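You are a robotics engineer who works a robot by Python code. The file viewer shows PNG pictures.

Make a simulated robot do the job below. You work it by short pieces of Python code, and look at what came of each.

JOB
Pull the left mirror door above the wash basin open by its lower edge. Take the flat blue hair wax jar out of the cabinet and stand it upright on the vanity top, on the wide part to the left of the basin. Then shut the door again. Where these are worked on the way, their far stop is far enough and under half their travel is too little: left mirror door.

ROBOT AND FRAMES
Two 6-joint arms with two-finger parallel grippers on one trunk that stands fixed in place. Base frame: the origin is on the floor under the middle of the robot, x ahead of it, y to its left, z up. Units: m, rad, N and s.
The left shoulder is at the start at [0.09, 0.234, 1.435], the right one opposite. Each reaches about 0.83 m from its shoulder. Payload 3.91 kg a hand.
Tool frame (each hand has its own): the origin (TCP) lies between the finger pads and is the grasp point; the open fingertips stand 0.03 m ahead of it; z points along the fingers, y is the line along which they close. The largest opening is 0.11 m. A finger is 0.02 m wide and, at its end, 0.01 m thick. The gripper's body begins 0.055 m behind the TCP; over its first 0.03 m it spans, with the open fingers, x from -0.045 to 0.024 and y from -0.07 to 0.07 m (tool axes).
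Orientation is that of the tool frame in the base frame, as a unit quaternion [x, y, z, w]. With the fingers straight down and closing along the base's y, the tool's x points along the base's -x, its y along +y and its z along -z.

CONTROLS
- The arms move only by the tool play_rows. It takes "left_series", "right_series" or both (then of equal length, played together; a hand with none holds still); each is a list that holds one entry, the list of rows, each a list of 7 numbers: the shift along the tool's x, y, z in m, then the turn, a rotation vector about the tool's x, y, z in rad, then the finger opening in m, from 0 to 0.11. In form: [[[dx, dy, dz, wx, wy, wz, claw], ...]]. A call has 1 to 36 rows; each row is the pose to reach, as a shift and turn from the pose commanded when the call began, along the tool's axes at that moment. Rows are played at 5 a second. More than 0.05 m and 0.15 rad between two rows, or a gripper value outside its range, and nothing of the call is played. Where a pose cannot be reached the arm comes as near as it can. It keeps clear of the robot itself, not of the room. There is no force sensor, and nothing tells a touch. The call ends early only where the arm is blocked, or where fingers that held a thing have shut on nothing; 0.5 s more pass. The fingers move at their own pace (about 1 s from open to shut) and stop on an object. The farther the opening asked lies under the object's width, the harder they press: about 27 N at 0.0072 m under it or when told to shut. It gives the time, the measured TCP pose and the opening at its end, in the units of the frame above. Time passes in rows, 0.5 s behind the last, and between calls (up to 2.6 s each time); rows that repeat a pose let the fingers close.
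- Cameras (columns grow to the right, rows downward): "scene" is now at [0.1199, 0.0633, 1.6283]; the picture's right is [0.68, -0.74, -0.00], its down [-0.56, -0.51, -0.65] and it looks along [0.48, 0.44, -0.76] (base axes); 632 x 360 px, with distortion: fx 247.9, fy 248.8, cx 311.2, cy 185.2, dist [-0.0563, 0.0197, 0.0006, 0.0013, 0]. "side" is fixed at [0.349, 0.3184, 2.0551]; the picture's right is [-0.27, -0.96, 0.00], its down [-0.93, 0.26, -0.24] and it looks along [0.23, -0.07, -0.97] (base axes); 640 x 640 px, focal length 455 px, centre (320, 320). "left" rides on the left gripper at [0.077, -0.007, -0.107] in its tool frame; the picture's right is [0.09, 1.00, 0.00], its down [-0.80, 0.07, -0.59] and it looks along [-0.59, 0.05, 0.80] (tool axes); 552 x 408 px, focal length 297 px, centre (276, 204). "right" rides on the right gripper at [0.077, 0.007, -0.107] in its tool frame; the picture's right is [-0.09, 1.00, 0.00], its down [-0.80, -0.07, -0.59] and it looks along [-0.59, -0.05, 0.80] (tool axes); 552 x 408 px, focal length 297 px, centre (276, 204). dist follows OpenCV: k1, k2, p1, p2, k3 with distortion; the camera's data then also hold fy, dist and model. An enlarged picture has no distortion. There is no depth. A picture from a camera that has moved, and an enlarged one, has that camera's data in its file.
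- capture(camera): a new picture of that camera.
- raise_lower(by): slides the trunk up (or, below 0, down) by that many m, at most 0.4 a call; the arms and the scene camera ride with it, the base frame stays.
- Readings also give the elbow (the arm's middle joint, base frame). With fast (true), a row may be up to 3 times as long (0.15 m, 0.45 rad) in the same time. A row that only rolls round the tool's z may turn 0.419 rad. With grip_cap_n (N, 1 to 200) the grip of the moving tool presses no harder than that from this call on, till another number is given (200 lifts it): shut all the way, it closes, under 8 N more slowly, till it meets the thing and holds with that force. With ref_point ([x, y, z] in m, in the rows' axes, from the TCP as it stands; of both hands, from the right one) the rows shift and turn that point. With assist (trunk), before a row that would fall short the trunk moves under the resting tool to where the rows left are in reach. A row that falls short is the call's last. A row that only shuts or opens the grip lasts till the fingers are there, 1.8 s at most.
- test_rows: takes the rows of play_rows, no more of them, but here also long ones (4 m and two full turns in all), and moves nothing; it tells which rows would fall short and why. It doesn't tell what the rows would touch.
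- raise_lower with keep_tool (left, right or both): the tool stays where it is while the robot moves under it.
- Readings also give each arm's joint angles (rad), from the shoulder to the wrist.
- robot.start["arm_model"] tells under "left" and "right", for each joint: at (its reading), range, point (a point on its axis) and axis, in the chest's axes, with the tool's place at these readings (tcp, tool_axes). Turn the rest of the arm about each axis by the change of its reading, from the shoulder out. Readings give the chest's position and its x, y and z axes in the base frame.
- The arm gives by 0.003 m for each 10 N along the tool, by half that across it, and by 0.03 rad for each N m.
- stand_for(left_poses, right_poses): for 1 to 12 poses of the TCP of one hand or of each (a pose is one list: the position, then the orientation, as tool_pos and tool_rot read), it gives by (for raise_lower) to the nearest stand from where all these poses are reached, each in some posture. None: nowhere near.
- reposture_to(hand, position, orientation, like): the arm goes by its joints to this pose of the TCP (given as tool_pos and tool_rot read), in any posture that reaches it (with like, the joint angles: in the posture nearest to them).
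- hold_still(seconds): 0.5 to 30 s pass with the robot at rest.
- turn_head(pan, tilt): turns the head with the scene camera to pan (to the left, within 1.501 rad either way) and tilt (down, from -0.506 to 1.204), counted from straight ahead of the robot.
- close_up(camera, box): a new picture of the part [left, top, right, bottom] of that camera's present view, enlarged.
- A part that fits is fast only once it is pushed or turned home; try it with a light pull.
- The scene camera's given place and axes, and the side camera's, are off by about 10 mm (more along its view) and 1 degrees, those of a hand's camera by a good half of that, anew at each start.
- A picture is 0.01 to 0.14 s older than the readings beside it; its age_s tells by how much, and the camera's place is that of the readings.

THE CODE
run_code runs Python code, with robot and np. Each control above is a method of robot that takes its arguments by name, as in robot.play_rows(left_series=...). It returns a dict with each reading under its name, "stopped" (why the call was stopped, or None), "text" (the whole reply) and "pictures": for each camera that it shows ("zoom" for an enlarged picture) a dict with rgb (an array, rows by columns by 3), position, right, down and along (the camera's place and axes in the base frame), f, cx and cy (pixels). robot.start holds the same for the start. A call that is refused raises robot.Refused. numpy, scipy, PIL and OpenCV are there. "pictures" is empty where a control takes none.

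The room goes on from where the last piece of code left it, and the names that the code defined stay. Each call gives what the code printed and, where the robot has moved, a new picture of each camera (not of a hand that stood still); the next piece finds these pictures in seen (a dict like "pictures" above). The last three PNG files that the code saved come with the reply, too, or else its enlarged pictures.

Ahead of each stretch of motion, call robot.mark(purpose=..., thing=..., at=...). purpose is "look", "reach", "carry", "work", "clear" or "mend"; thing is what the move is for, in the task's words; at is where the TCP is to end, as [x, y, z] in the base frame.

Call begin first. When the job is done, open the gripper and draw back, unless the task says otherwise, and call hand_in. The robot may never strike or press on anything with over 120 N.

Request:
begin()

```text
The code runs in /workdir/runs/start0.
time_s: 0.0
left_tool_pos: [0.2605, 0.3485, 1.4877]
left_tool_rot: [0.0, 1.0, -0.001, -0.001]
left_width: 0.1101
left_joint angles: [0.635, 2.224, 0.0, 2.26, 2.463, -1.676, 0.686]
left_elbow: [0.0287, 0.5185, 1.6348]
right_tool_pos: [0.5943, 0.1061, 1.5074]
right_tool_rot: [0.0, 1.0, 0.0, -0.001]
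right_width: 0.1101
right_joint angles: [2.082, -0.169, 0.0, 0.119, 0.482, -2.012, 0.623]
right_elbow: [0.3634, -0.0508, 1.5906]
trunk travel left (down, up): [-0.927, 0.013]
chest position: [0.0045, 0.0035, 1.4318]
chest axes: [[1.0, 0.0002, -0.0033], [-0.0002, 1.0, -0.0026], [0.0033, 0.0026, 1.0]]
head pan, tilt: [0.742, 0.86]
at 0 s; pictures: scene, right, left, side
```

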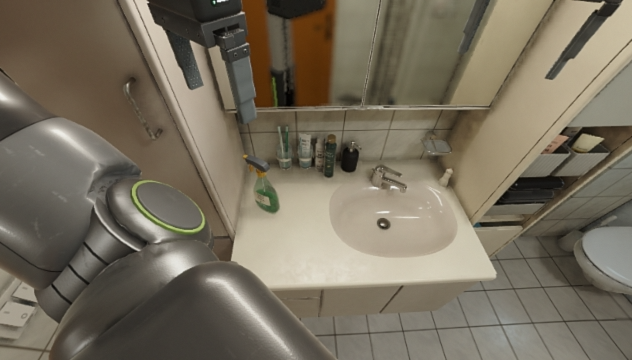

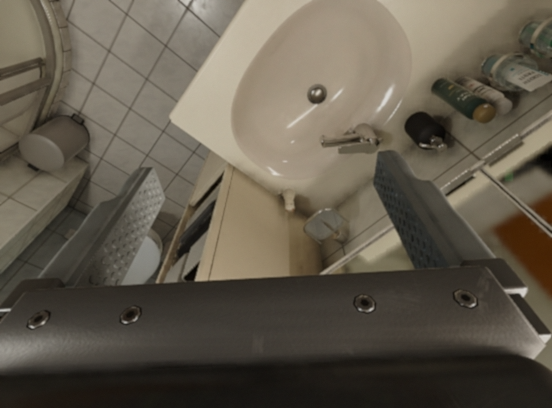

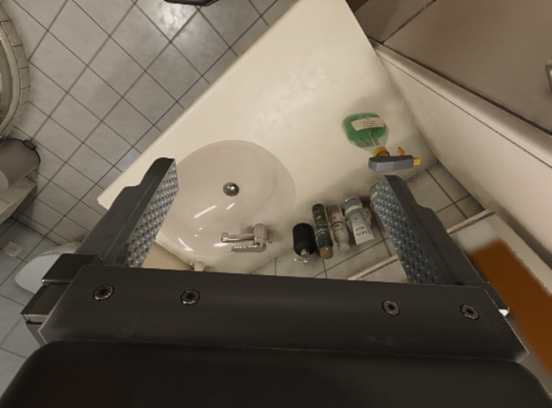

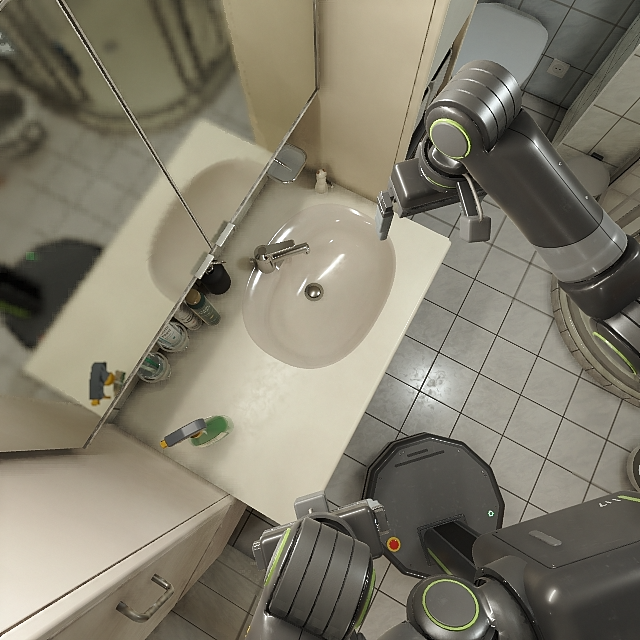

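```python
import json
from PIL import Image
s=robot.start
for k,v in s.items():
    if k not in ('pictures',): print(k, v)
for k,p in s['pictures'].items():
    print(k,{a:b for a,b in p.items() if a!='rgb'})
r=robot.close_up(camera='scene',box=[200,40,520,220])
r2=robot.close_up(camera='side',box=[150,170,310,330])
r3=robot.close_up(camera='scene',box=[320,70,420,130])
```

```text
stopped None
text time_s: 0.0
left_tool_pos: [0.2605, 0.3485, 1.4877]
left_tool_rot: [0.0, 1.0, -0.001, -0.001]
left_width: 0.1101
left_joint angles: [0.635, 2.224, 0.0, 2.26, 2.463, -1.676, 0.686]
left_elbow: [0.0287, 0.5185, 1.6348]
right_tool_pos: [0.5943, 0.1061, 1.5074]
right_tool_rot: [0.0, 1.0, 0.0, -0.001]
right_width: 0.1101
right_joint angles: [2.082, -0.169, 0.0, 0.119, 0.482, -2.012, 0.623]
right_elbow: [0.3634, -0.0508, 1.5906]
trunk travel left (down, up): [-0.927, 0.013]
chest position: [0.0045, 0.0035, 1.4318]
chest axes: [[1.0, 0.0002, -0.0033], [-0.0002, 1.0, -0.0026], [0.0033, 0.0026, 1.0]]
head pan, tilt: [0.742, 0.86]
time_s 0.0
left_tool_pos [0.2605, 0.3485, 1.4877]
left_tool_rot [0.0, 1.0, -0.001, -0.001]
left_width 0.1101
left_joint angles [0.635, 2.224, 0.0, 2.26, 2.463, -1.676, 0.686]
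left_elbow [0.0287, 0.5185, 1.6348]
right_tool_pos [0.5943, 0.1061, 1.5074]
right_tool_rot [0.0, 1.0, 0.0, -0.001]
right_width 0.1101
right_joint angles [2.082, -0.169, 0.0, 0.119, 0.482, -2.012, 0.623]
right_elbow [0.3634, -0.0508, 1.5906]
trunk travel left (down, up) [-0.927, 0.013]
chest position [0.0045, 0.0035, 1.4318]
chest axes [[1.0, 0.0002, -0.0033], [-0.0002, 1.0, -0.0026], [0.0033, 0.0026, 1.0]]
head pan, tilt [0.742, 0.86]
arm_model {'left': {'at': [0.63513, 2.22303, 0.0, 2.26055, 2.46353, -1.67587, 0.68574], 'range': [[-1.15192, 2.96706], [-0.40143, 2.56563], [0.0, 0.0], [0.03491, 2.51327], [-2.86234, 2.86234], [-2.00713, 2.00713], [-3.00197, 3.00197]], 'point': [[0.0752, 0.1613, 0.0009], [0.0855, 0.2305, 0.0043], [0.0609, 0.3158, 0.0604], [0.0196, 0.5118, 0.2029], [0.0975, 0.4639, 0.2282], [0.2491, 0.3394, 0.249], [0.2494, 0.3397, 0.194]], 'axis': [[0.0008, -0.9683, -0.2499], [0.803, -0.1483, 0.5772], [0.0, 0.0, 0.0], [0.5481, 0.5641, -0.6176], [-0.7684, 0.6313, -0.1053], [-0.6341, -0.7732, -0.008], [-0.0054, -0.0059, 1.0]], 'slides': [False, False, False, False, False, False, False], 'tcp': [0.2501, 0.3405, 0.059], 'tool_axes': [[-1.0, 0.0012, -0.0054], [0.0011, 1.0, 0.0059], [0.0054, 0.0059, -1.0]]}, 'right': {'at': [2.08218, -0.1693, 0.0, 0.11781, 0.48241, -2.01254, 0.62256], 'range': [[-1.15192, 2.96706], [-0.40143, 2.56563], [0.0, 0.0], [0.03491, 2.51327], [-2.86234, 2.86234], [-2.00713, 2.00713], [-3.00197, 3.00197]], 'point': [[0.0752, -0.1687, 0.0], [0.0902, -0.2324, 0.0249], [0.1738, -0.1794, 0.0602], [0.3588, -0.0516, 0.1595], [0.4384, -0.0059, 0.1837], [0.5828, 0.0978, 0.2691], [0.583, 0.098, 0.2141]], 'axis': [[-0.0008, -0.9695, 0.2449], [0.4921, -0.2136, -0.8439], [0.0, 0.0, 0.0], [0.3536, -0.8368, 0.418], [0.7321, 0.5257, 0.4332], [0.5833, -0.8122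, -0.0001], [0.0051, 0.0038, -1.0]], 'slides': [False, False, False, False, False, False, False], 'tcp': [0.5837, 0.0985, 0.0791], 'tool_axes': [[-1.0, -0.0003, -0.0051], [-0.0003, 1.0, 0.0038], [0.0051, 0.0038, -1.0]]}}
scene {'position': array([0.1199, 0.0633, 1.6283]), 'right': array([ 6.758e-01, -7.370e-01, -4.000e-04]), 'down': array([-0.5606, -0.5137, -0.6495]), 'along': array([ 0.4785,  0.4391, -0.7604]), 'f': 247.9, 'cx': 311.2, 'cy': 185.2, 'fy': 248.8, 'dist': array([-0.0563,  0.0197,  0.0006,  0.0013,  0.    ]), 'model': 'radial', 'age_s': 0.019}
right {'position': array([0.5154, 0.1112, 1.6129]), 'right': array([ 0.087 ,  0.9962, -0.002 ]), 'down': array([ 0.8012, -0.0688,  0.5944]), 'along': array([ 0.592 , -0.0533, -0.8042]), 'f': 296.8, 'cx': 276.0, 'cy': 204.0, 'age_s': 0.016}
left {'position': array([0.1823, 0.3414, 1.5949]), 'right': array([-0.0857,  0.9963,  0.0018]), 'down': array([0.8021, 0.068 , 0.5932]), 'along': array([ 0.5909,  0.0523, -0.805 ]), 'f': 296.8, 'cx': 276.0, 'cy': 204.0, 'age_s': 0.019}
side {'position': array([0.349 , 0.3184, 2.0551]), 'right': array([-0.273, -0.962,  0.   ]), 'down': array([-0.9335,  0.2649, -0.2418]), 'along': array([ 0.2326, -0.066 , -0.9703]), 'f': 454.9, 'cx': 320.0, 'cy': 320.0, 'age_s': 0.08}
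at 0 s; pictures: 002_zoom.png, 003_zoom.png, 004_zoom.png
```

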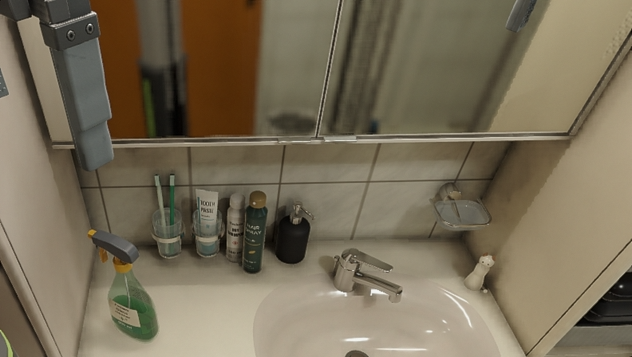

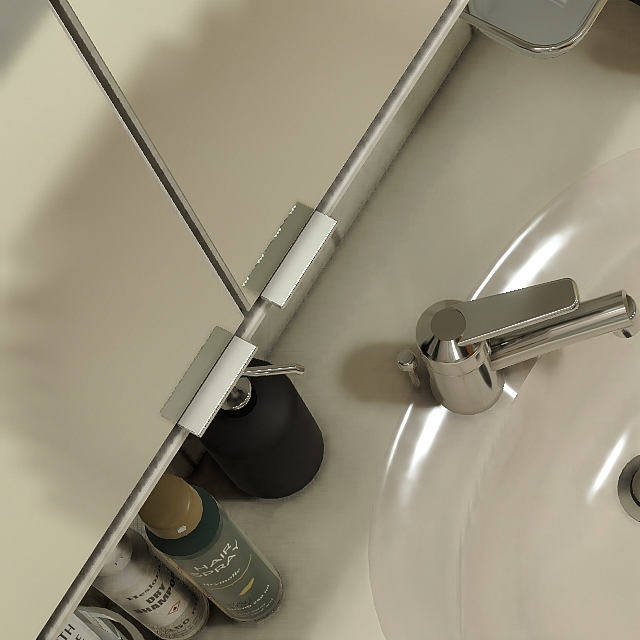

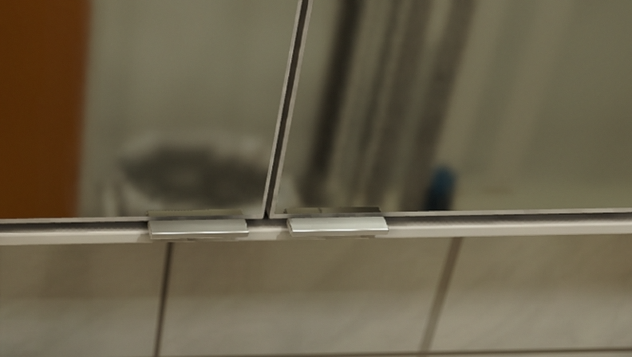

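```python
import cv2
from scipy.spatial.transform import Rotation as R
def ray(p,u,v):
    if 'dist' in p and p['dist'] is not None and np.any(p['dist']):
        K=np.array([[p['f'],0,p['cx']],[0,p.get('fy',p['f']),p['cy']],[0,0,1.]])
        x,y=cv2.undistortPoints(np.array([[[u,v]]],float),K,np.array(p['dist']))[0,0]
    else:
        x=(u-p['cx'])/p['f']; y=(v-p['cy'])/p.get('fy',p['f'])
    d=np.array(p['along'])+x*np.array(p['right'])+y*np.array(p['down'])
    return np.array(p['position'],float), d/np.linalg.norm(d)
def tri(*rays):
    A=np.zeros((3,3));b=np.zeros(3)
    for o,d in rays:
        M=np.eye(3)-np.outer(d,d);A+=M;b+=M@o
    x=np.linalg.solve(A,b)
    return x,[float(np.linalg.norm((x-o)-d*((x-o)@d))) for o,d in rays]
def proj(p,X):
    X=np.array(X,float)-p['position']
    z=X@p['along'];x=X@p['right']/z;y=X@p['down']/z
    if 'dist' in p and p['dist'] is not None and np.any(p['dist']):
        k1,k2,p1,p2,k3=p['dist'];r2=x*x+y*y;c=1+k1*r2+k2*r2**2+k3*r2**3
        x,y=x*c+2*p1*x*y+p2*(r2+2*x*x),y*c+p1*(r2+2*y*y)+2*p2*x*y
    return np.array([p['cx']+p['f']*x,p['cy']+p.get('fy',p['f'])*y])
def onz(p,u,v,z):
    o,d=ray(p,u,v);return o+d*(z-o[2])/d[2]
Z1=r['pictures']['zoom'];Z2=r2['pictures']['zoom'];Z3=r3['pictures']['zoom']
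for z in (Z1,Z2,Z3): print({a:b for a,b in z.items() if a!='rgb'})
P0=robot.start['pictures']
print(tri(ray(Z2,247,310),ray(Z3,266,218)))
print('tab outer L',tri(ray(Z2,200,436),ray(Z3,150,235)))
print('tab outer R',tri(ray(Z2,257,347),ray(Z3,249,233)))
print('tab inner L',tri(ray(Z2,178,423),ray(Z3,149,220)))
print('tab inner R',tri(ray(Z2,235,335),ray(Z3,245,219)))
Z4=robot.close_up(camera='right',box=[400,110,552,222])['pictures']['zoom']
Z5=robot.close_up(camera='left',box=[340,170,552,326])['pictures']['zoom']
Z6=robot.close_up(camera='side',box=[0,340,200,540])['pictures']['zoom']
```

```text
{'position': array([0.1199, 0.0633, 1.6283]), 'right': array([ 6.758e-01, -7.370e-01, -4.000e-04]), 'down': array([-0.5606, -0.5137, -0.6495]), 'along': array([ 0.4785,  0.4391, -0.7604]), 'f': 473.3, 'cx': 218.6, 'cy': 288.3, 'age_s': 0.019}
{'position': array([0.349 , 0.3184, 2.0551]), 'right': array([-0.273, -0.962,  0.   ]), 'down': array([-0.9335,  0.2649, -0.2418]), 'along': array([ 0.2326, -0.066 , -0.9703]), 'f': 1819.7, 'cx': 680.0, 'cy': 600.0, 'age_s': 0.08}
{'position': array([0.1199, 0.0633, 1.6283]), 'right': array([ 6.758e-01, -7.370e-01, -4.000e-04]), 'down': array([-0.5606, -0.5137, -0.6495]), 'along': array([ 0.4785,  0.4391, -0.7604]), 'f': 1430.3, 'cx': -29.4, 'cy': 675.9, 'age_s': 0.019}
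(array([0.769566  , 0.43158907, 1.17788492]), [0.000561009972242057, 0.0005610099722418838])
tab outer L (array([0.70873763, 0.468776  , 1.1793906 ]), [0.0012345120949327824, 0.0012345120949329542])
tab outer R (array([0.74864912, 0.43009957, 1.17851302]), [0.001723284880069479, 0.001723284880069289])
tab inner L (array([0.71829153, 0.47753999, 1.1807379 ]), [0.0015977607037518118, 0.0015977607037518746])
tab inner R (array([0.75786902, 0.43948444, 1.17918975]), [0.0017012856054197543, 0.001701285605419738])
at 0 s; pictures: 005_zoom.png, 006_zoom.png, 007_zoom.png
```

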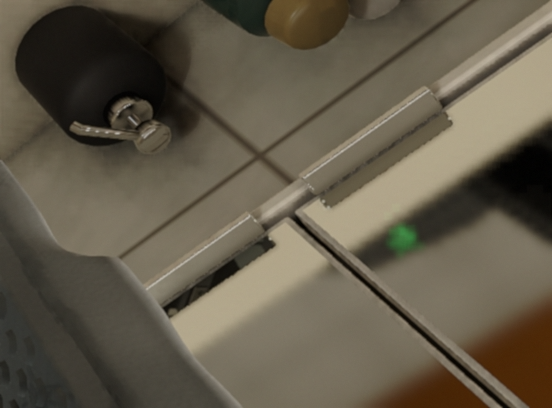

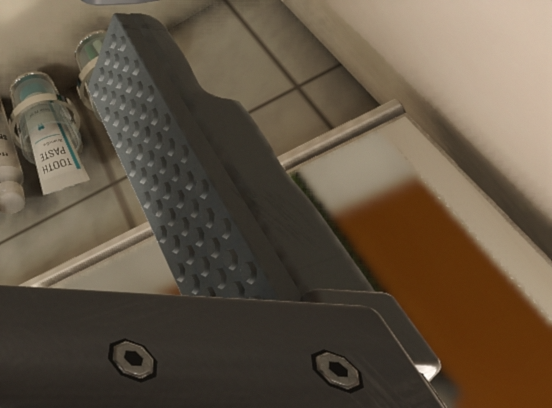

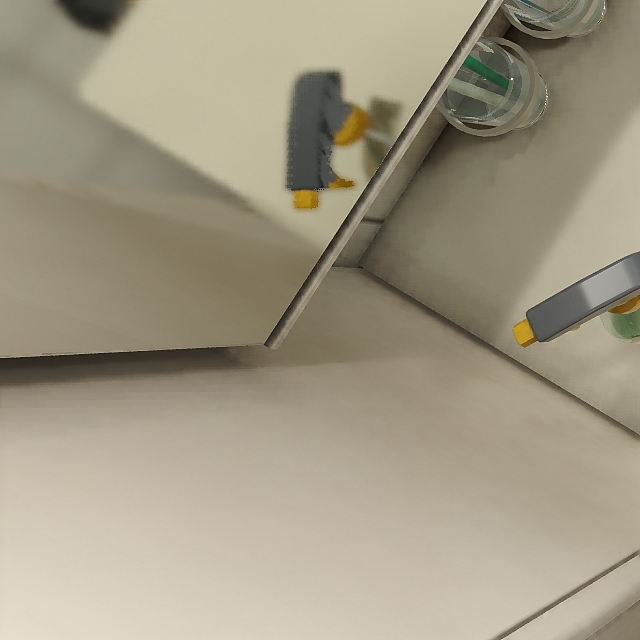

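```python
np.set_printoptions(precision=4,suppress=True)
print('gap',tri(ray(Z2,247,310),ray(Z3,266,218),ray(Z4,295,215)))
print('tab outer L',tri(ray(Z2,200,436),ray(Z3,150,235),ray(Z4,427,88)))
print('tab outer R',tri(ray(Z2,257,347),ray(Z3,249,233),ray(Z4,301,179)))
print('hinge low',tri(ray(Z6,266,345),ray(Z5,405,115),ray(Z1,52,141)))
print('right low',tri(ray(P0['side'],317,90),ray(Z1,570,132)))
print('vanity front R corner',tri(ray(P0['side'],450,238),ray(P0['scene'],495,274),ray(P0['left'],98,200),ray(P0['right'],170,117)))
print('drain',tri(ray(P0['side'],314,291),ray(P0['scene'],383.5,223),ray(P0['left'],231,188),ray(P0['right'],317,93)))
print('nozzle',tri(ray(Z6,516,337),ray(Z1,88,233),ray(P0['left'],421,162)))
Z7=robot.close_up(camera='right',box=[470,120,540,172])['pictures']['zoom']
Z8=robot.close_up(camera='scene',box=[336,96,376,118])['pictures']['zoom']
Z9=robot.close_up(camera='side',box=[180,235,230,285])['pictures']['zoom']
```

```text
gap (array([0.7823, 0.4339, 1.1721]), [0.009286445522533018, 0.003892539240185265, 0.012070603939770814])
tab outer L (array([0.7233, 0.4727, 1.1703]), [0.010814105401746281, 0.003810384743676952, 0.01281314149480403])
tab outer R (array([0.7632, 0.4327, 1.1706]), [0.01103152549202488, 0.0033614542024888337, 0.01314695832996251])
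hinge low (array([0.4468, 0.7335, 1.2013]), [0.006398637147219406, 0.011223666170102281, 0.008519053749094584])
right low (array([1.0821, 0.1159, 1.1763]), [0.001955902307630267, 0.0019559023076302557])
vanity front R corner (array([ 0.7901, -0.204 ,  0.794 ]), [0.006534558219605886, 0.011243612590703122, 0.01530192147845891, 0.010211487320029331])
drain (array([0.7881, 0.2207, 0.6702]), [0.01064323872777078, 0.009161507605412513, 0.013915628882015786, 0.01080267459117656])
nozzle (array([0.4203, 0.6419, 1.0763]), [0.004499131574256088, 0.011806490767612423, 0.015302520220461602])
at 0 s; pictures: 008_zoom.png, 009_zoom.png, 010_zoom.png
```

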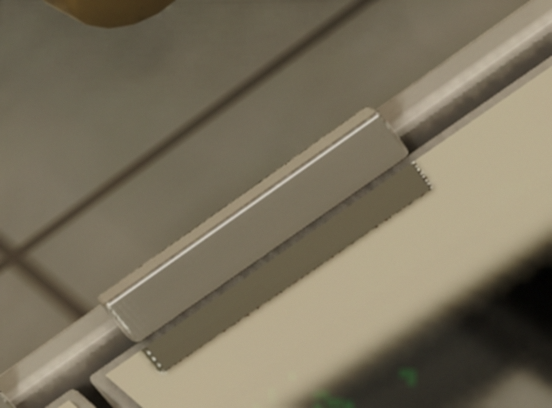

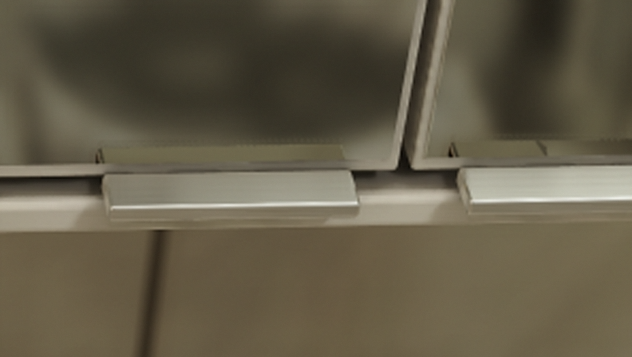

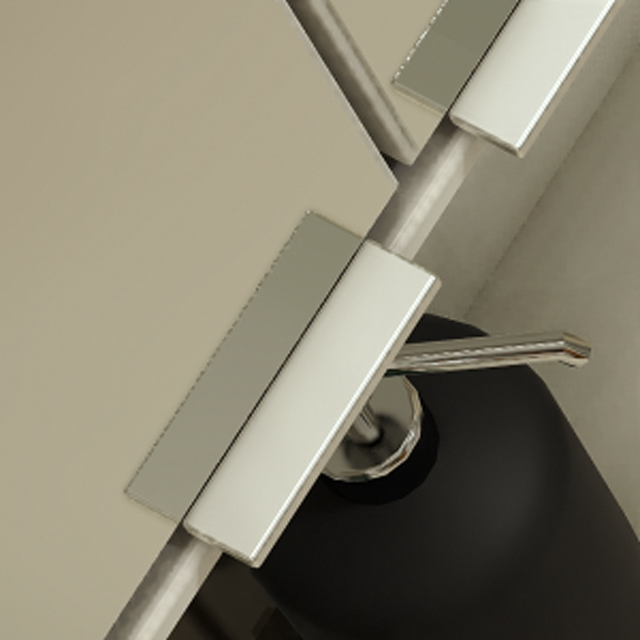

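```python
def zoom(cam,box): return robot.close_up(camera=cam,box=[int(b) for b in box])['pictures']['zoom']
def tool(rd,h='left'):
    return np.array(rd[h+'_tool_pos']),R.from_quat(rd[h+'_tool_rot']).as_matrix()
for h in ('left','right'):
    p,M=tool(robot.start,h)
    for sy in (-1,1):
        X=p+M@np.array([0,sy*0.055,0.03])
        print(h,sy,X,[ (c,proj(P0[c],X).round(1)) for c in ('scene','side',h)])
def sheet(zs,name,cols=2):
    h=max(z['rgb'].shape[0] for z in zs);w=max(z['rgb'].shape[1] for z in zs)
    rows=(len(zs)+cols-1)//cols
    im=np.zeros((rows*h,cols*w,3),np.uint8)
    for i,z in enumerate(zs):
        a=z['rgb'];im[(i//cols)*h:(i//cols)*h+a.shape[0],(i%cols)*w:(i%cols)*w+a.shape[1]]=a
    Image.fromarray(im).save(name)
A1=zoom('left',[130,140,222,208]);A2=zoom('left',[350,160,442,228]);A3=zoom('right',[110,150,202,218]);A4=zoom('right',[345,135,437,203])
sheet([A1,A2,A3,A4],'a.png')
B1=zoom('scene',[165,70,270,130]);B2=zoom('scene',[510,30,615,90])
sheet([B1,B2],'b.png')
C1=zoom('side',[350,170,440,260]);C2=zoom('side',[230,470,400,640])
sheet([C1,C2],'c.png')
```

```text
left -1 [0.2604 0.2934 1.4578] [('scene', array([249.8, 113.8])), ('side', array([359.1, 498.9])), ('left', array([170.5, 161.8]))]
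left 1 [0.2604 0.4034 1.4576] [('scene', array([202.2,  84.8])), ('side', array([272.6, 525.2])), ('left', array([377.8, 177. ]))]
right -1 [0.5942 0.0511 1.4774] [('scene', array([545.5,  70.3])), ('side', array([456.2, 205.4])), ('right', array([177.5, 179.3]))]
right 1 [0.5942 0.1611 1.4774] [('scene', array([466.8,  48.4])), ('side', array([381.1, 225.2])), ('right', array([386.3, 163.6]))]
at 0 s; pictures: a.png, b.png, c.png
```

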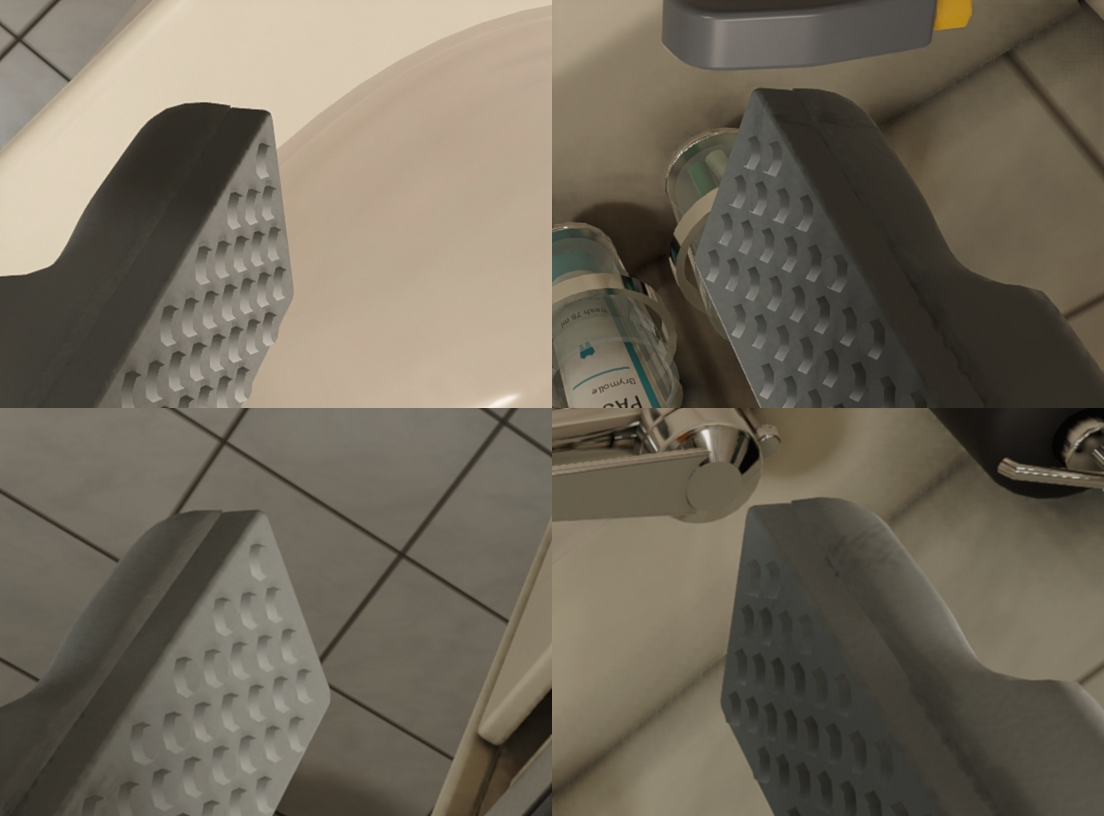

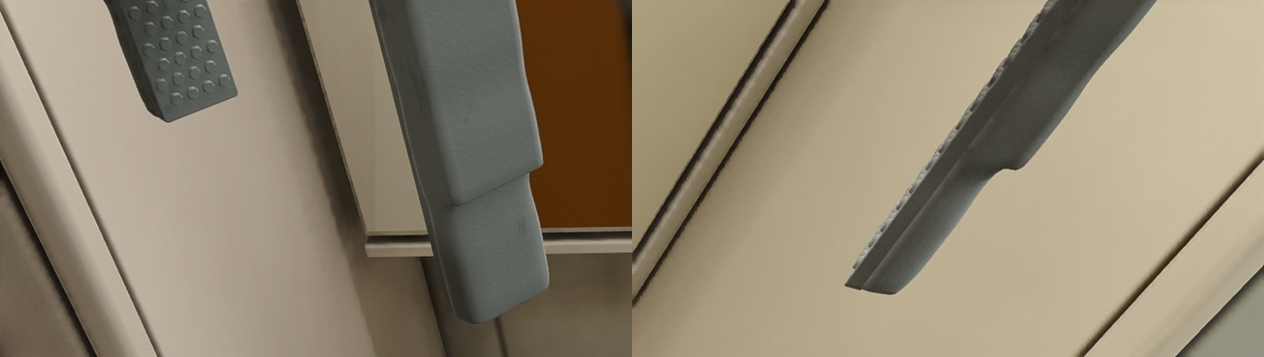

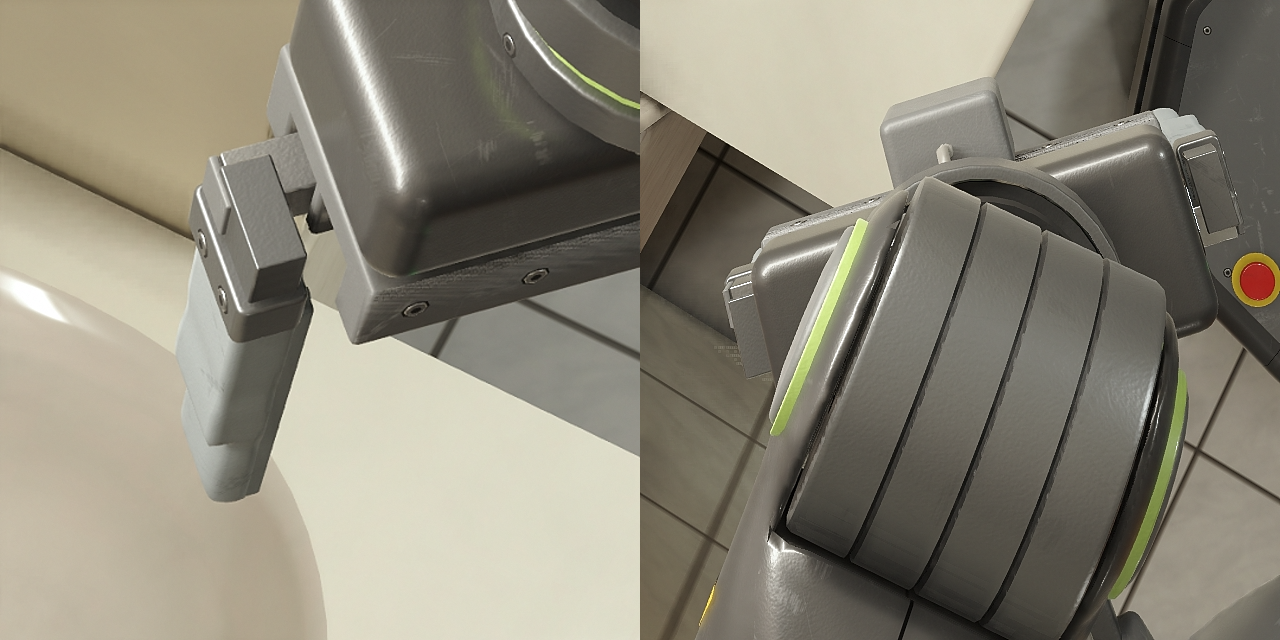

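```python
def zat(cam,uv,half):
    W,H={'scene':(632,360),'side':(640,640),'left':(552,408),'right':(552,408)}[cam]
    hw=half;hh=half*H/W
    l=min(max(uv[0]-hw,0),W-2*hw);t=min(max(uv[1]-hh,0),H-2*hh)
    return zoom(cam,[l,t,l+2*hw,t+2*hh])
D=[zat('scene',(385,200),70),zat('side',(290,275),55),zat('left',(240,215),60),zat('right',(335,118),60)]
sheet(D,'a.png')
E=[zat('scene',(260,185),70),zat('side',(185,420),55),zat('left',(385,145),60),zat('right',(480,95),70)]
sheet(E,'b.png')
F=[zat('scene',(495,274),55),zat('side',(440,245),55),zat('left',(98,200),46),zat('right',(170,117),46)]
sheet(F,'c.png')
```

```text
at 0 s; pictures: a.png, b.png, c.png
```

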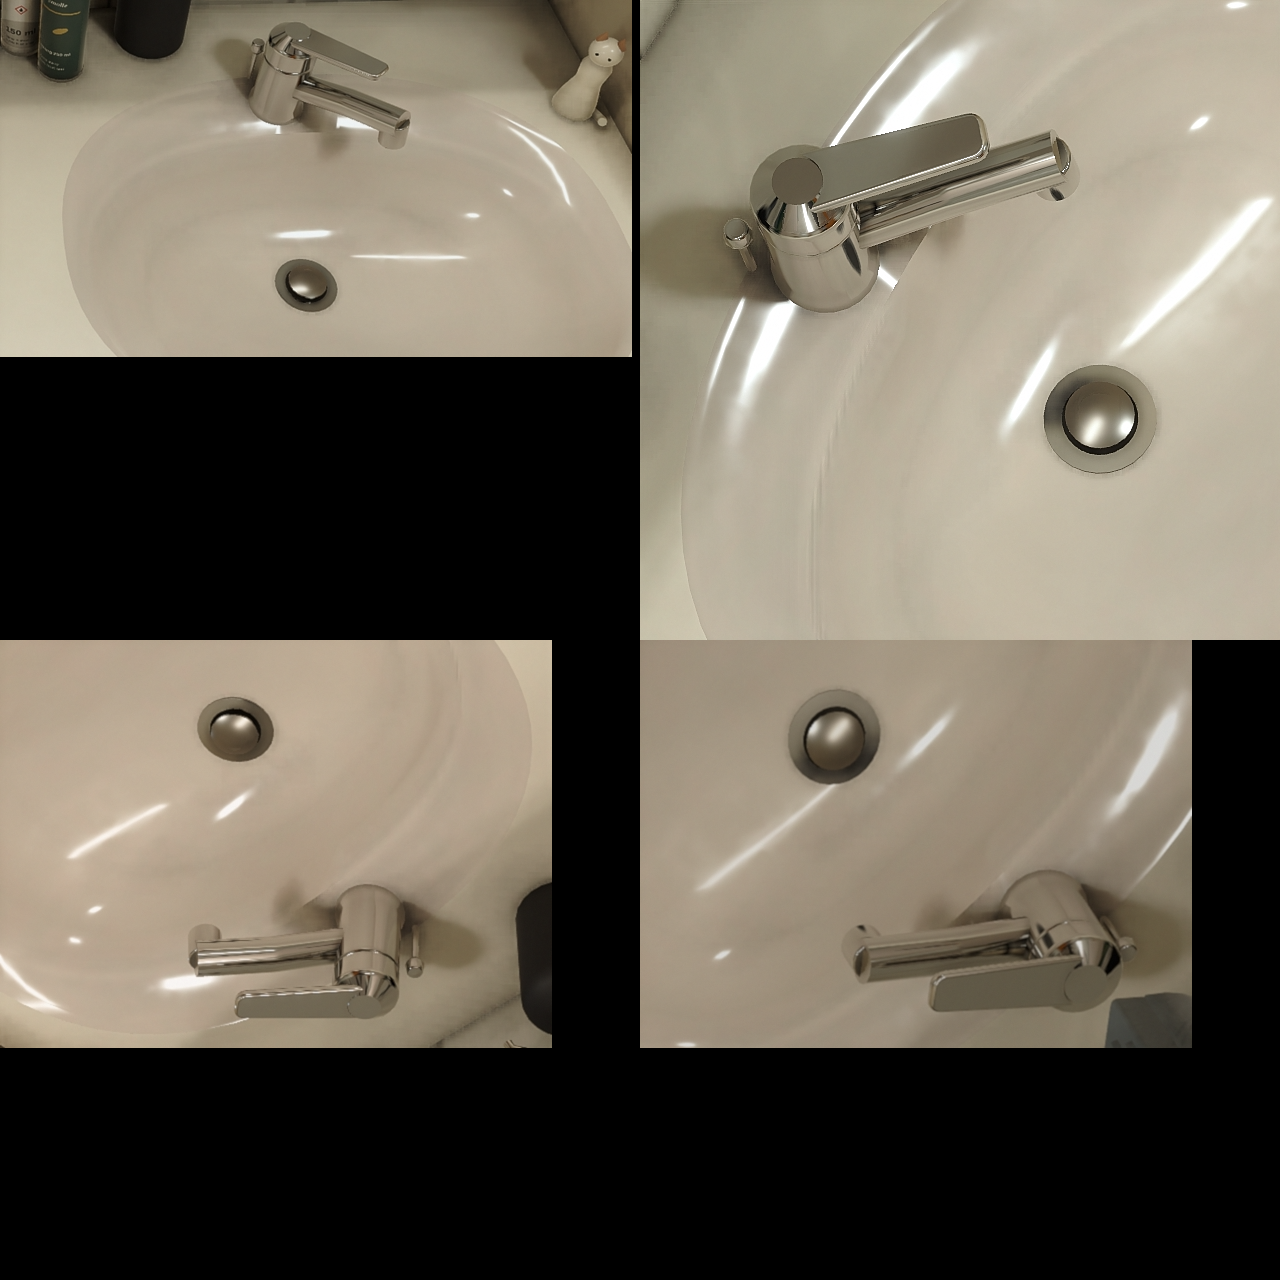

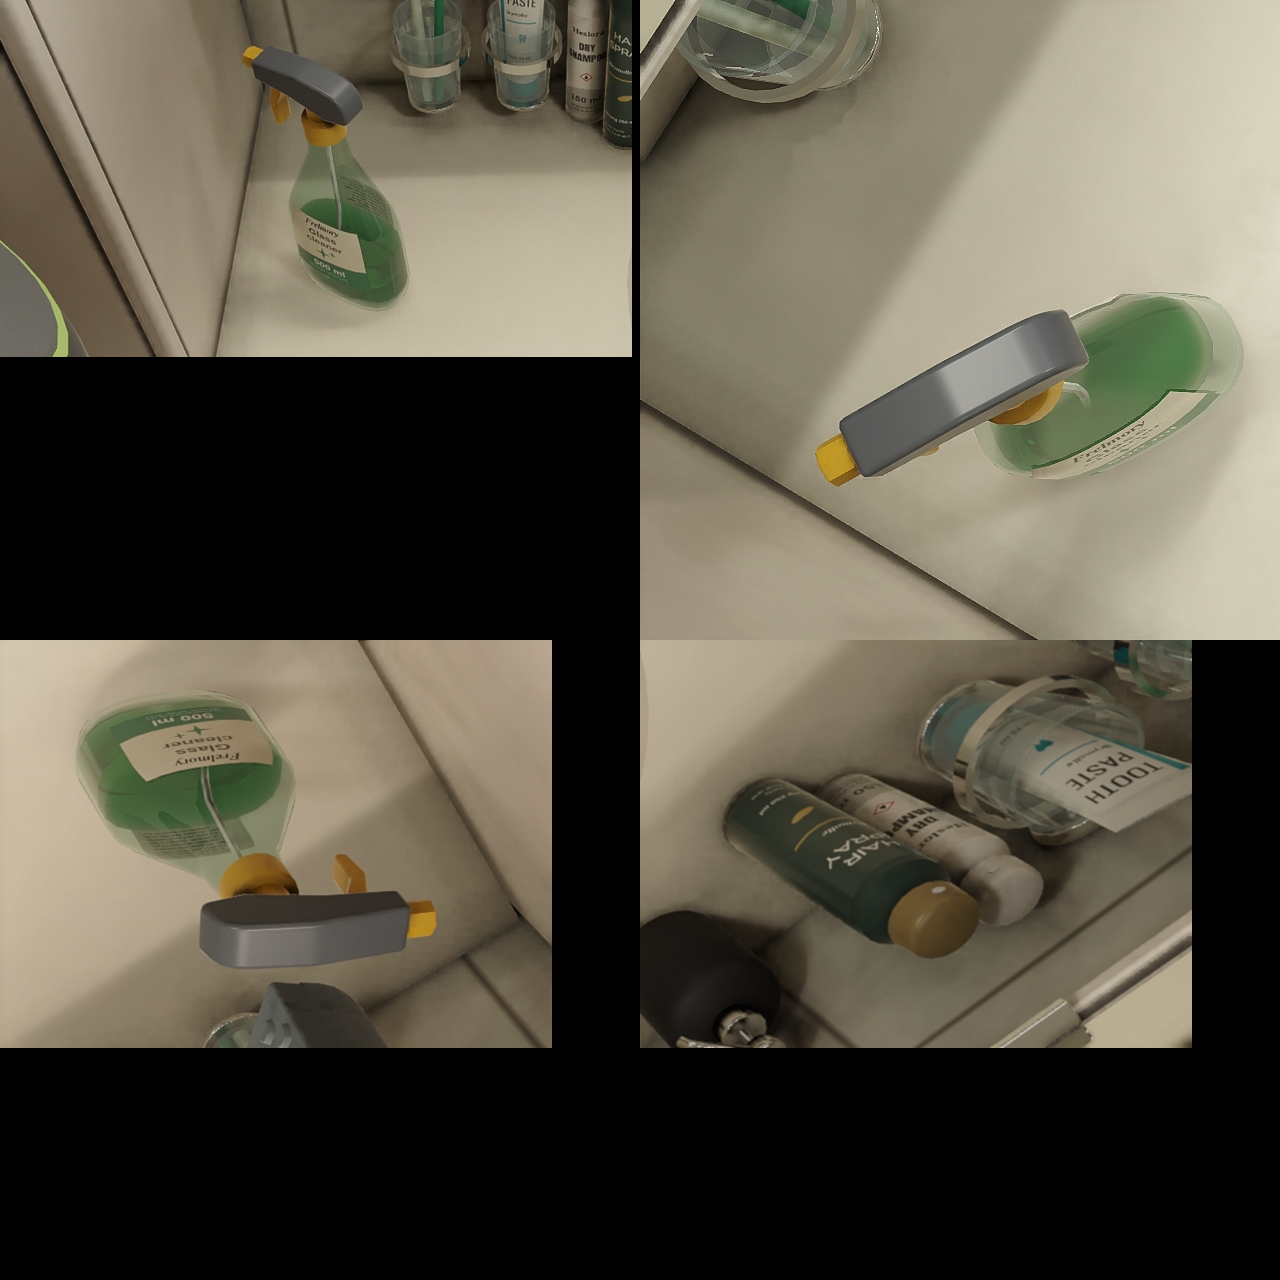

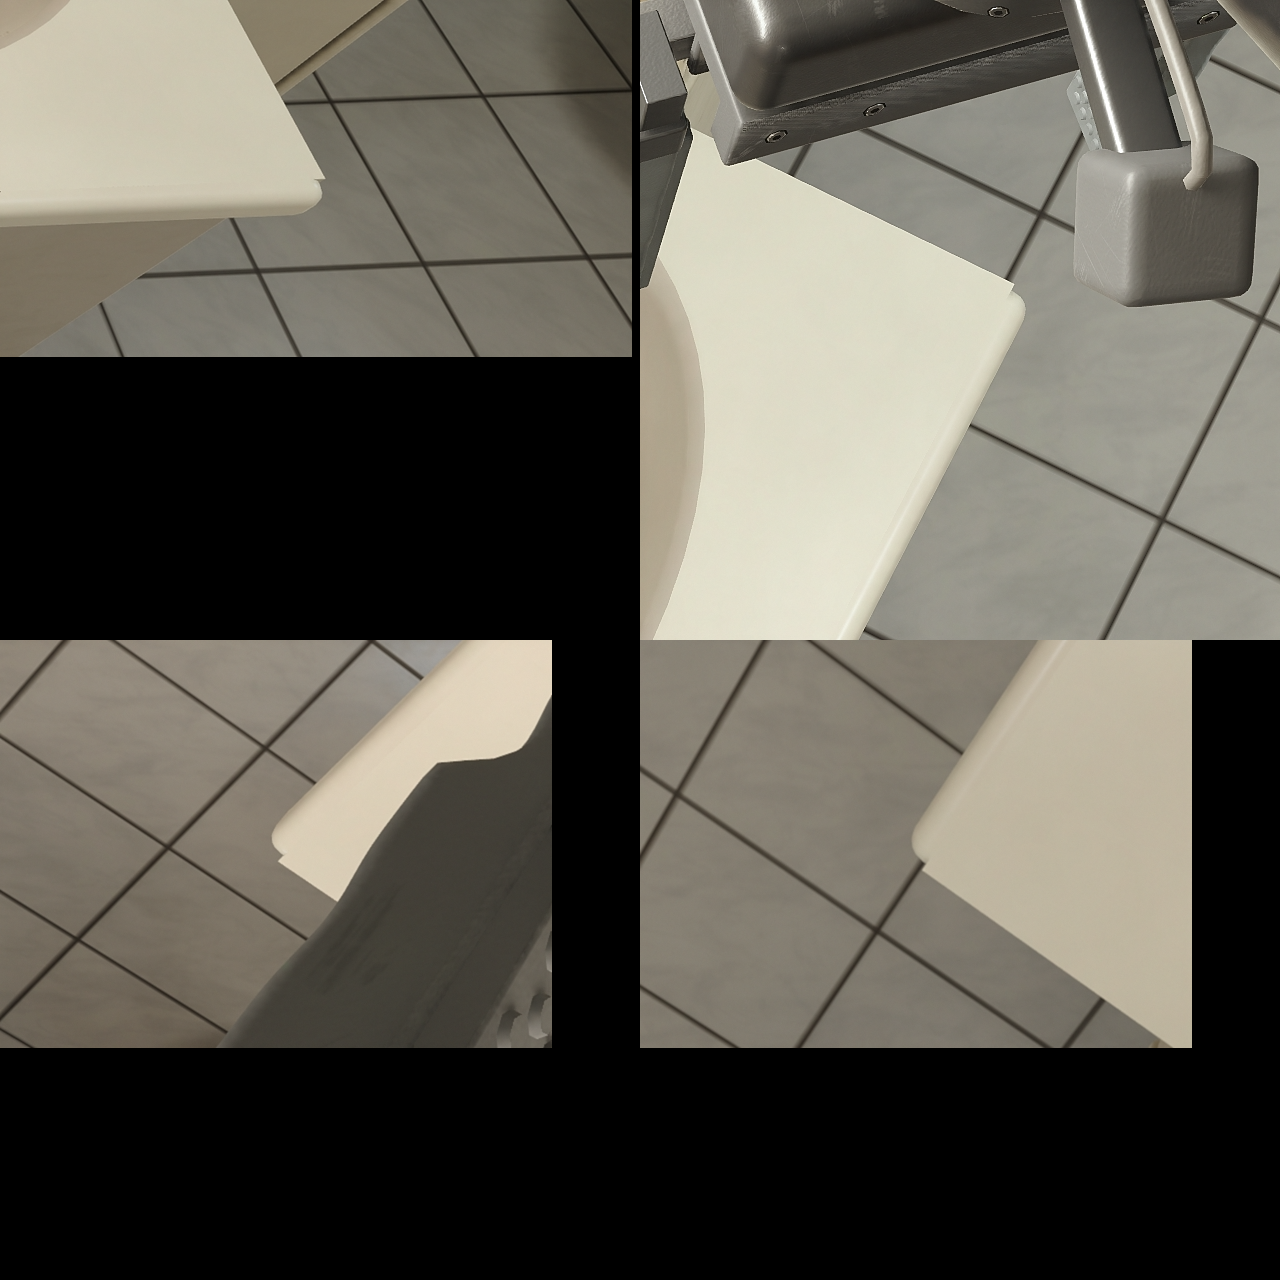

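```python
from scipy.optimize import least_squares
OBS=[] # (point, cam, pic, u, v, sigma px)
def ob(n,c,p,u,v,s=2.): OBS.append((n,c,{k:v_ for k,v_ in p.items() if k!='rgb'},u,v,s))
KNOWN={}
def kn(n,rd,h,loc,s=0.001):
    p,M=tool(rd,h);KNOWN[n]=(p+M@np.array(loc),s)
for h in ('left','right'):
    for sy in (-1,1):
        for sx in (-1,1): kn(f'{h}{sy}{sx}',robot.start,h,[sx*0.01,sy*0.0555,0.03])
ob('left-11','left',A1,272,110);ob('left-1-1','left',A1,293,295);ob('left11','left',A2,202,88);ob('left1-1','left',A2,140,270)
ob('right-11','right',A3,264,102);ob('right-1-1','right',A3,330,290);ob('right11','right',A4,197,97);ob('right1-1','right',A4,169,300)
ob('left11','scene',B1,168,122);ob('left1-1','scene',B1,238,95);ob('right-11','scene',B2,213,286);ob('right11','side',C1,258,492,4)
cams=['scene','side','left','right'];off=[(0,0),(640,0),(0,640),(640,640)]
def ob4(n,S,uvs,s=2.):
    for c,p,o,uv in zip(cams,S,off,uvs):
        if uv: ob(n,c,p,uv[0]-o[0],uv[1]-o[1],s)
ob4('drain',D,[(306,285),(1100,419),(235,729),(834,737)],1.5)
ob4('knob',D,[(257,44),(737,232),(415,968),(1128,947)])
ob4('vcorner',F,[(325,179),(1014,284),(278,861),(922,871)],1.5)
ob4('nozzle',E,[(247,53),(824,465),(435,919),None],3)
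ob4('label',E,[(366,274),(1170,391),(120,741),None],40)
ob('tabL','side',Z9,254,562,4);ob('tabL','scene',Z8,109,210,3);ob('tabL','right',Z7,380,114,3)
ob('tabR','side',Z9,437,278,4);ob('tabR','scene',Z8,358,207,3);ob('tabR','right',Z7,106,306,3)
ob('dcorner','side',Z9,398,186,4);ob('dcorner','scene',Z8,398,169,3);ob('dcorner','right',Z7,91,379,3)
ob('tabLi','side',Z9,184,524,5);ob('tabLi','scene',Z8,103,174,4);ob('tabLi','right',Z7,410,155,4)
ob('tabRi','side',Z9,366,239,5);ob('tabRi','scene',Z8,351,171,4);ob('tabRi','right',Z7,136,343,4)
ob('hinge','side',Z6,265,344,2);ob('hinge','left',Z5,407,114,2);ob('hinge','scene',B1,365,235,2)
OBS[:]=[o for o in OBS if o[0]!='label']
CAL={c:np.zeros(6) for c in cams}
def fix(c,p,cal=None):
    k=(CAL if cal is None else cal)[c]
    M=np.array([p['right'],p['down'],p['along']]).T
    M2=M@R.from_rotvec(k[3:]).as_matrix()
    q=dict(p);q['position']=np.array(p['position'])+M@k[:3];q['right'],q['down'],q['along']=M2.T
    return q
EXTRA=[]
def bundle(verbose=True):
    global PT
    names=sorted({o[0] for o in OBS})
    x0=[CAL[c] for c in cams]
    for n in names:
        x0.append(KNOWN[n][0] if n in KNOWN else tri(*[ray(fix(o[1],o[2]),o[3],o[4]) for o in OBS if o[0]==n])[0])
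    def un(x): return {c:x[6*i:6*i+6] for i,c in enumerate(cams)},{n:x[24+3*i:27+3*i] for i,n in enumerate(names)}
    def res(x):
        cal,pt=un(x);r=[]
        for n,c,p,u,v,s in OBS: r+=list((proj(fix(c,p,cal),pt[n])-[u,v])/np.hypot(s,p['f']*0.0007))
        for c in cams:
            k=1 if c in('scene','side') else 0.55
            r+=list(cal[c]/(k*np.array([.006,.006,.01,.01,.01,.01])))
        for n in names:
            if n in KNOWN: r+=list((pt[n]-KNOWN[n][0])/KNOWN[n][1])
        for f in EXTRA: r+=list(f(pt))
        return np.array(r)
    s=least_squares(res,np.concatenate(x0),loss='soft_l1');cal,PT=un(s.x);CAL.update(cal)
    if verbose:
        print('cost',s.cost)
        for c in cams: print(c,CAL[c])
        cov=np.linalg.inv(s.jac.T@s.jac);sd=np.sqrt(np.diag(cov))
        for i,n in enumerate(names):
            if n not in KNOWN: print(n,PT[n],sd[24+3*i:27+3*i])
        for i,o in enumerate(OBS):
            if np.abs(s.fun[2*i:2*i+2]).max()>1.5: print('res',o[:2],s.fun[2*i:2*i+2])
EXTRA.append(lambda pt:[(pt['hinge'][2]-pt['dcorner'][2])/0.001,(pt['tabL'][2]-pt['tabR'][2])/0.0005])
bundle()
sheet([zoom('side',[370,100,510,240]),zoom('scene',[140,0,330,108])],'a.png')
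```

```text
cost 11.666887964243598
scene [ 0.0017 -0.0063  0.0056  0.0043  0.0072 -0.005 ]
side [-0.0007 -0.0074 -0.0004  0.007  -0.0086  0.0115]
left [-0.0014 -0.0058 -0.0056  0.0039 -0.0026 -0.0004]
right [ 0.006  -0.0025  0.0033  0.0014  0.008  -0.006 ]
dcorner [0.7853 0.4376 1.1787] [0.0037 0.0023 0.0039]
drain [0.7955 0.2237 0.6709] [0.0057 0.0033 0.0101]
hinge [0.4654 0.7576 1.1787] [0.003  0.0043 0.004 ]
knob [0.8806 0.3796 0.8482] [0.006  0.0032 0.008 ]
nozzle [0.4384 0.6594 1.0481] [0.0031 0.0042 0.0062]
tabL [0.7289 0.475  1.1779] [0.0033 0.0024 0.0038]
tabLi [0.738  0.4839 1.1788] [0.0034 0.0025 0.004 ]
tabR [0.7681 0.4355 1.1779] [0.0035 0.0022 0.0038]
tabRi [0.7777 0.4447 1.1783] [0.0037 0.0024 0.004 ]
vcorner [ 0.8009 -0.2007  0.7976] [0.0051 0.0051 0.0075]
at 0 s; pictures: a.png
```

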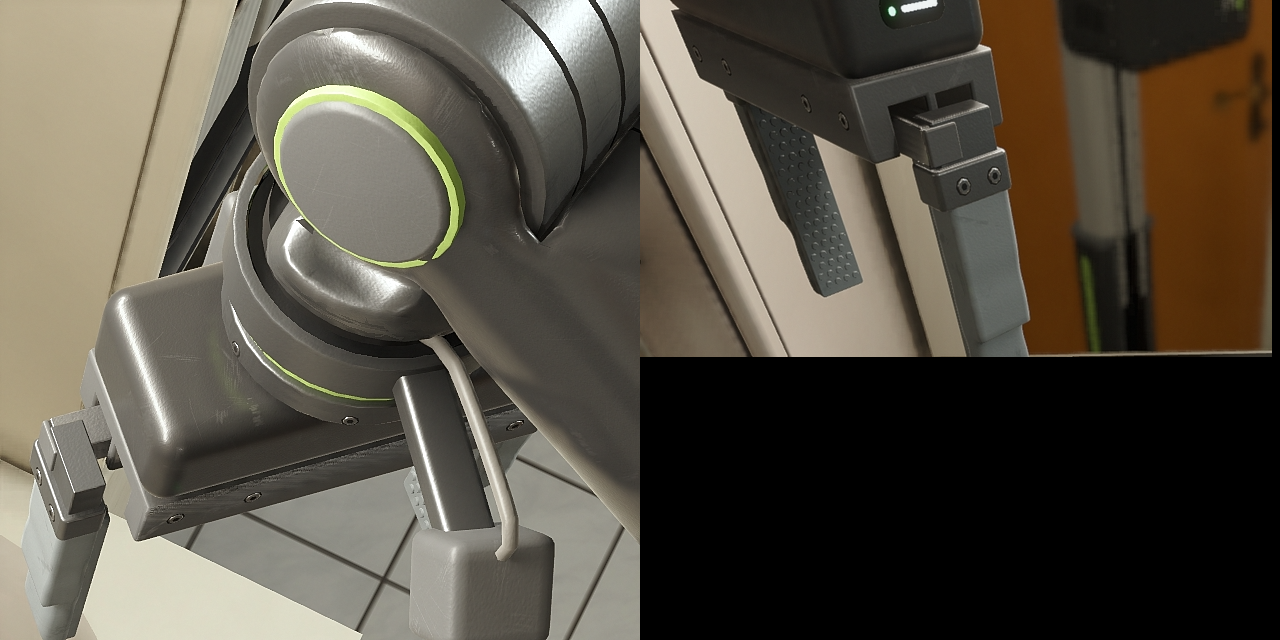

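```python
H0=PT['hinge'].copy();H0[2]=0
U=np.array([1,-1,0])/2**.5;N=np.array([1,1,0])/2**.5;ZZ=np.array([0,0,1.])
CM=np.array([U,N,ZZ]).T
def c2b(c): return H0+CM@np.array(c,float)
def b2c(b): return CM.T@(np.array(b,float)-H0)
for n in PT: print(n,b2c(PT[n]))
S0=fix('side',P0['side']);SC0=fix('scene',P0['scene']);L0=fix('left',P0['left'])
for nm,uv in dict(backleft=(112,423),leftedge=(240,501),frontleft=(295,532),front=(328,485),basinL=(290,366),basinL2=(262,349),spray1=(232,425),spray2=(190,440)).items(): print(nm,b2c(onz(S0,*uv,0.798)))
print('tall front corner',b2c(onz(S0,240,501,0.798)),b2c(onz(SC0,232,240,0.798)))
print('handle',b2c(tri(ray(S0,120,606),ray(SC0,131,80))[0]),b2c(tri(ray(S0,156,578),ray(SC0,158,133))[0]))
print('right tall',b2c(onz(S0,395,215,0.798)),b2c(onz(SC0,472,224,0.798)))
for k in ('left_tool_pos','left_elbow','right_tool_pos','right_elbow','chest position'): print(k,b2c(robot.start[k]))
print('shoulder',b2c([0.09,0.234,1.435]))
AM=robot.start['arm_model']
def fk(q,h='left',chest=None,CA=None):
    m=AM[h];chest=np.array(robot.start['chest position']) if chest is None else chest
    CA=np.array(robot.start['chest axes']).T if CA is None else CA
    Rm=np.eye(3);t=np.zeros(3);pts=[]
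    for i in range(7):
        p=np.array(m['point'][i]);a=np.array(m['axis'][i]);pts.append(Rm@p+t)
        if i==2: continue
        Ri=R.from_rotvec(a/np.linalg.norm(a)*(q[i]-m['at'][i])).as_matrix()
        t=t+Rm@(p-Ri@p);Rm=Rm@Ri
    tcp=Rm@np.array(m['tcp'])+t;T=Rm@np.array(m['tool_axes']).T
    return CA@tcp+chest,CA@T,np.array(pts)@CA.T+chest
print(fk(robot.start['left_joint angles']))
IDX=[0,1,3,4,5,6]
def ik(p,M,q0,h='left',dz=0):
    rg=np.array(AM[h]['range'])[IDX];ch=np.array(robot.start['chest position'])+[0,0,dz]
    def full(x):
        q=np.zeros(7);q[IDX]=x;return q
    def f(x):
        a,T,_=fk(full(x),h,ch);return np.r_[a-p,0.3*R.from_matrix(T@M.T).as_rotvec()]
    s=least_squares(f,np.clip(np.array(q0)[IDX],rg[:,0]+1e-4,rg[:,1]-1e-4),bounds=(rg[:,0],rg[:,1]),xtol=1e-6,ftol=1e-6)
    q=full(s.x);return q,np.linalg.norm(s.fun),fk(q,h,ch)[2]
```

```text
dcorner [ 0.4525 -0.0001  1.1787]
drain [ 0.611  -0.1441  0.6709]
hinge [0.     0.     1.1787]
knob [0.5609 0.0263 0.8482]
left-1-1 [ 0.1903 -0.4669  1.4574]
left-11 [ 0.1763 -0.4804  1.4577]
left1-1 [ 0.1126 -0.3878  1.458 ]
left11 [ 0.0985 -0.4018  1.4577]
nozzle [ 0.0505 -0.0885  1.0481]
right-1-1 [ 0.5983 -0.4023  1.4774]
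right-11 [ 0.5842 -0.4158  1.4776]
right1-1 [ 0.5195 -0.3233  1.4773]
right11 [ 0.5056 -0.3372  1.4775]
tabL [ 0.3863 -0.0135  1.1779]
tabLi [ 0.3864 -0.0008  1.1788]
tabR [ 0.4418 -0.0137  1.1779]
tabRi [ 0.4421 -0.0004  1.1783]
vcorner [ 0.9149 -0.4404  0.7976]
backleft [-0.0116  0.1365  0.798 ]
leftedge [-0.0142 -0.2715  0.798 ]
frontleft [-0.0101 -0.4334  0.798 ]
front [ 0.1301 -0.4534  0.798 ]
basinL [ 0.3549 -0.2115  0.798 ]
basinL2 [ 0.3591 -0.1184  0.798 ]
spray1 [ 0.1403 -0.1529  0.798 ]
spray2 [ 0.0526 -0.0741  0.798 ]
tall front corner [-0.0142 -0.2715  0.798 ] [-0.0201 -0.2704  0.798 ]
handle [-0.0753 -0.259   1.4082] [-0.0768 -0.2612  1.284 ]
right tall [ 0.9079 -0.2639  0.798 ] [ 0.9193 -0.2396  0.798 ]
left_tool_pos [ 0.1445 -0.4342  1.4877]
left_elbow [-0.1397 -0.4779  1.6348]
right_tool_pos [ 0.5519 -0.3695  1.5074]
right_elbow [ 0.4996 -0.6438  1.5906]
chest position [ 0.2074 -0.8591  1.4318]
shoulder [ 0.1049 -0.6357  1.435 ]
(array([0.2548, 0.3444, 1.4893]), array([[-1.    , -0.0003,  0.0027],
       [-0.0003,  1.    ,  0.0043],
       [-0.0027,  0.0043, -1.    ]]), array([[0.0797, 0.1648, 1.432 ],
       [0.09  , 0.234 , 1.4352],
       [0.0655, 0.3194, 1.4912],
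       [0.0245, 0.5156, 1.6335],
       [0.1025, 0.4679, 1.6587],
       [0.2543, 0.3436, 1.6793],
       [0.2545, 0.3438, 1.6243]]))
at 0 s; pictures: none, as the robot has not moved
```

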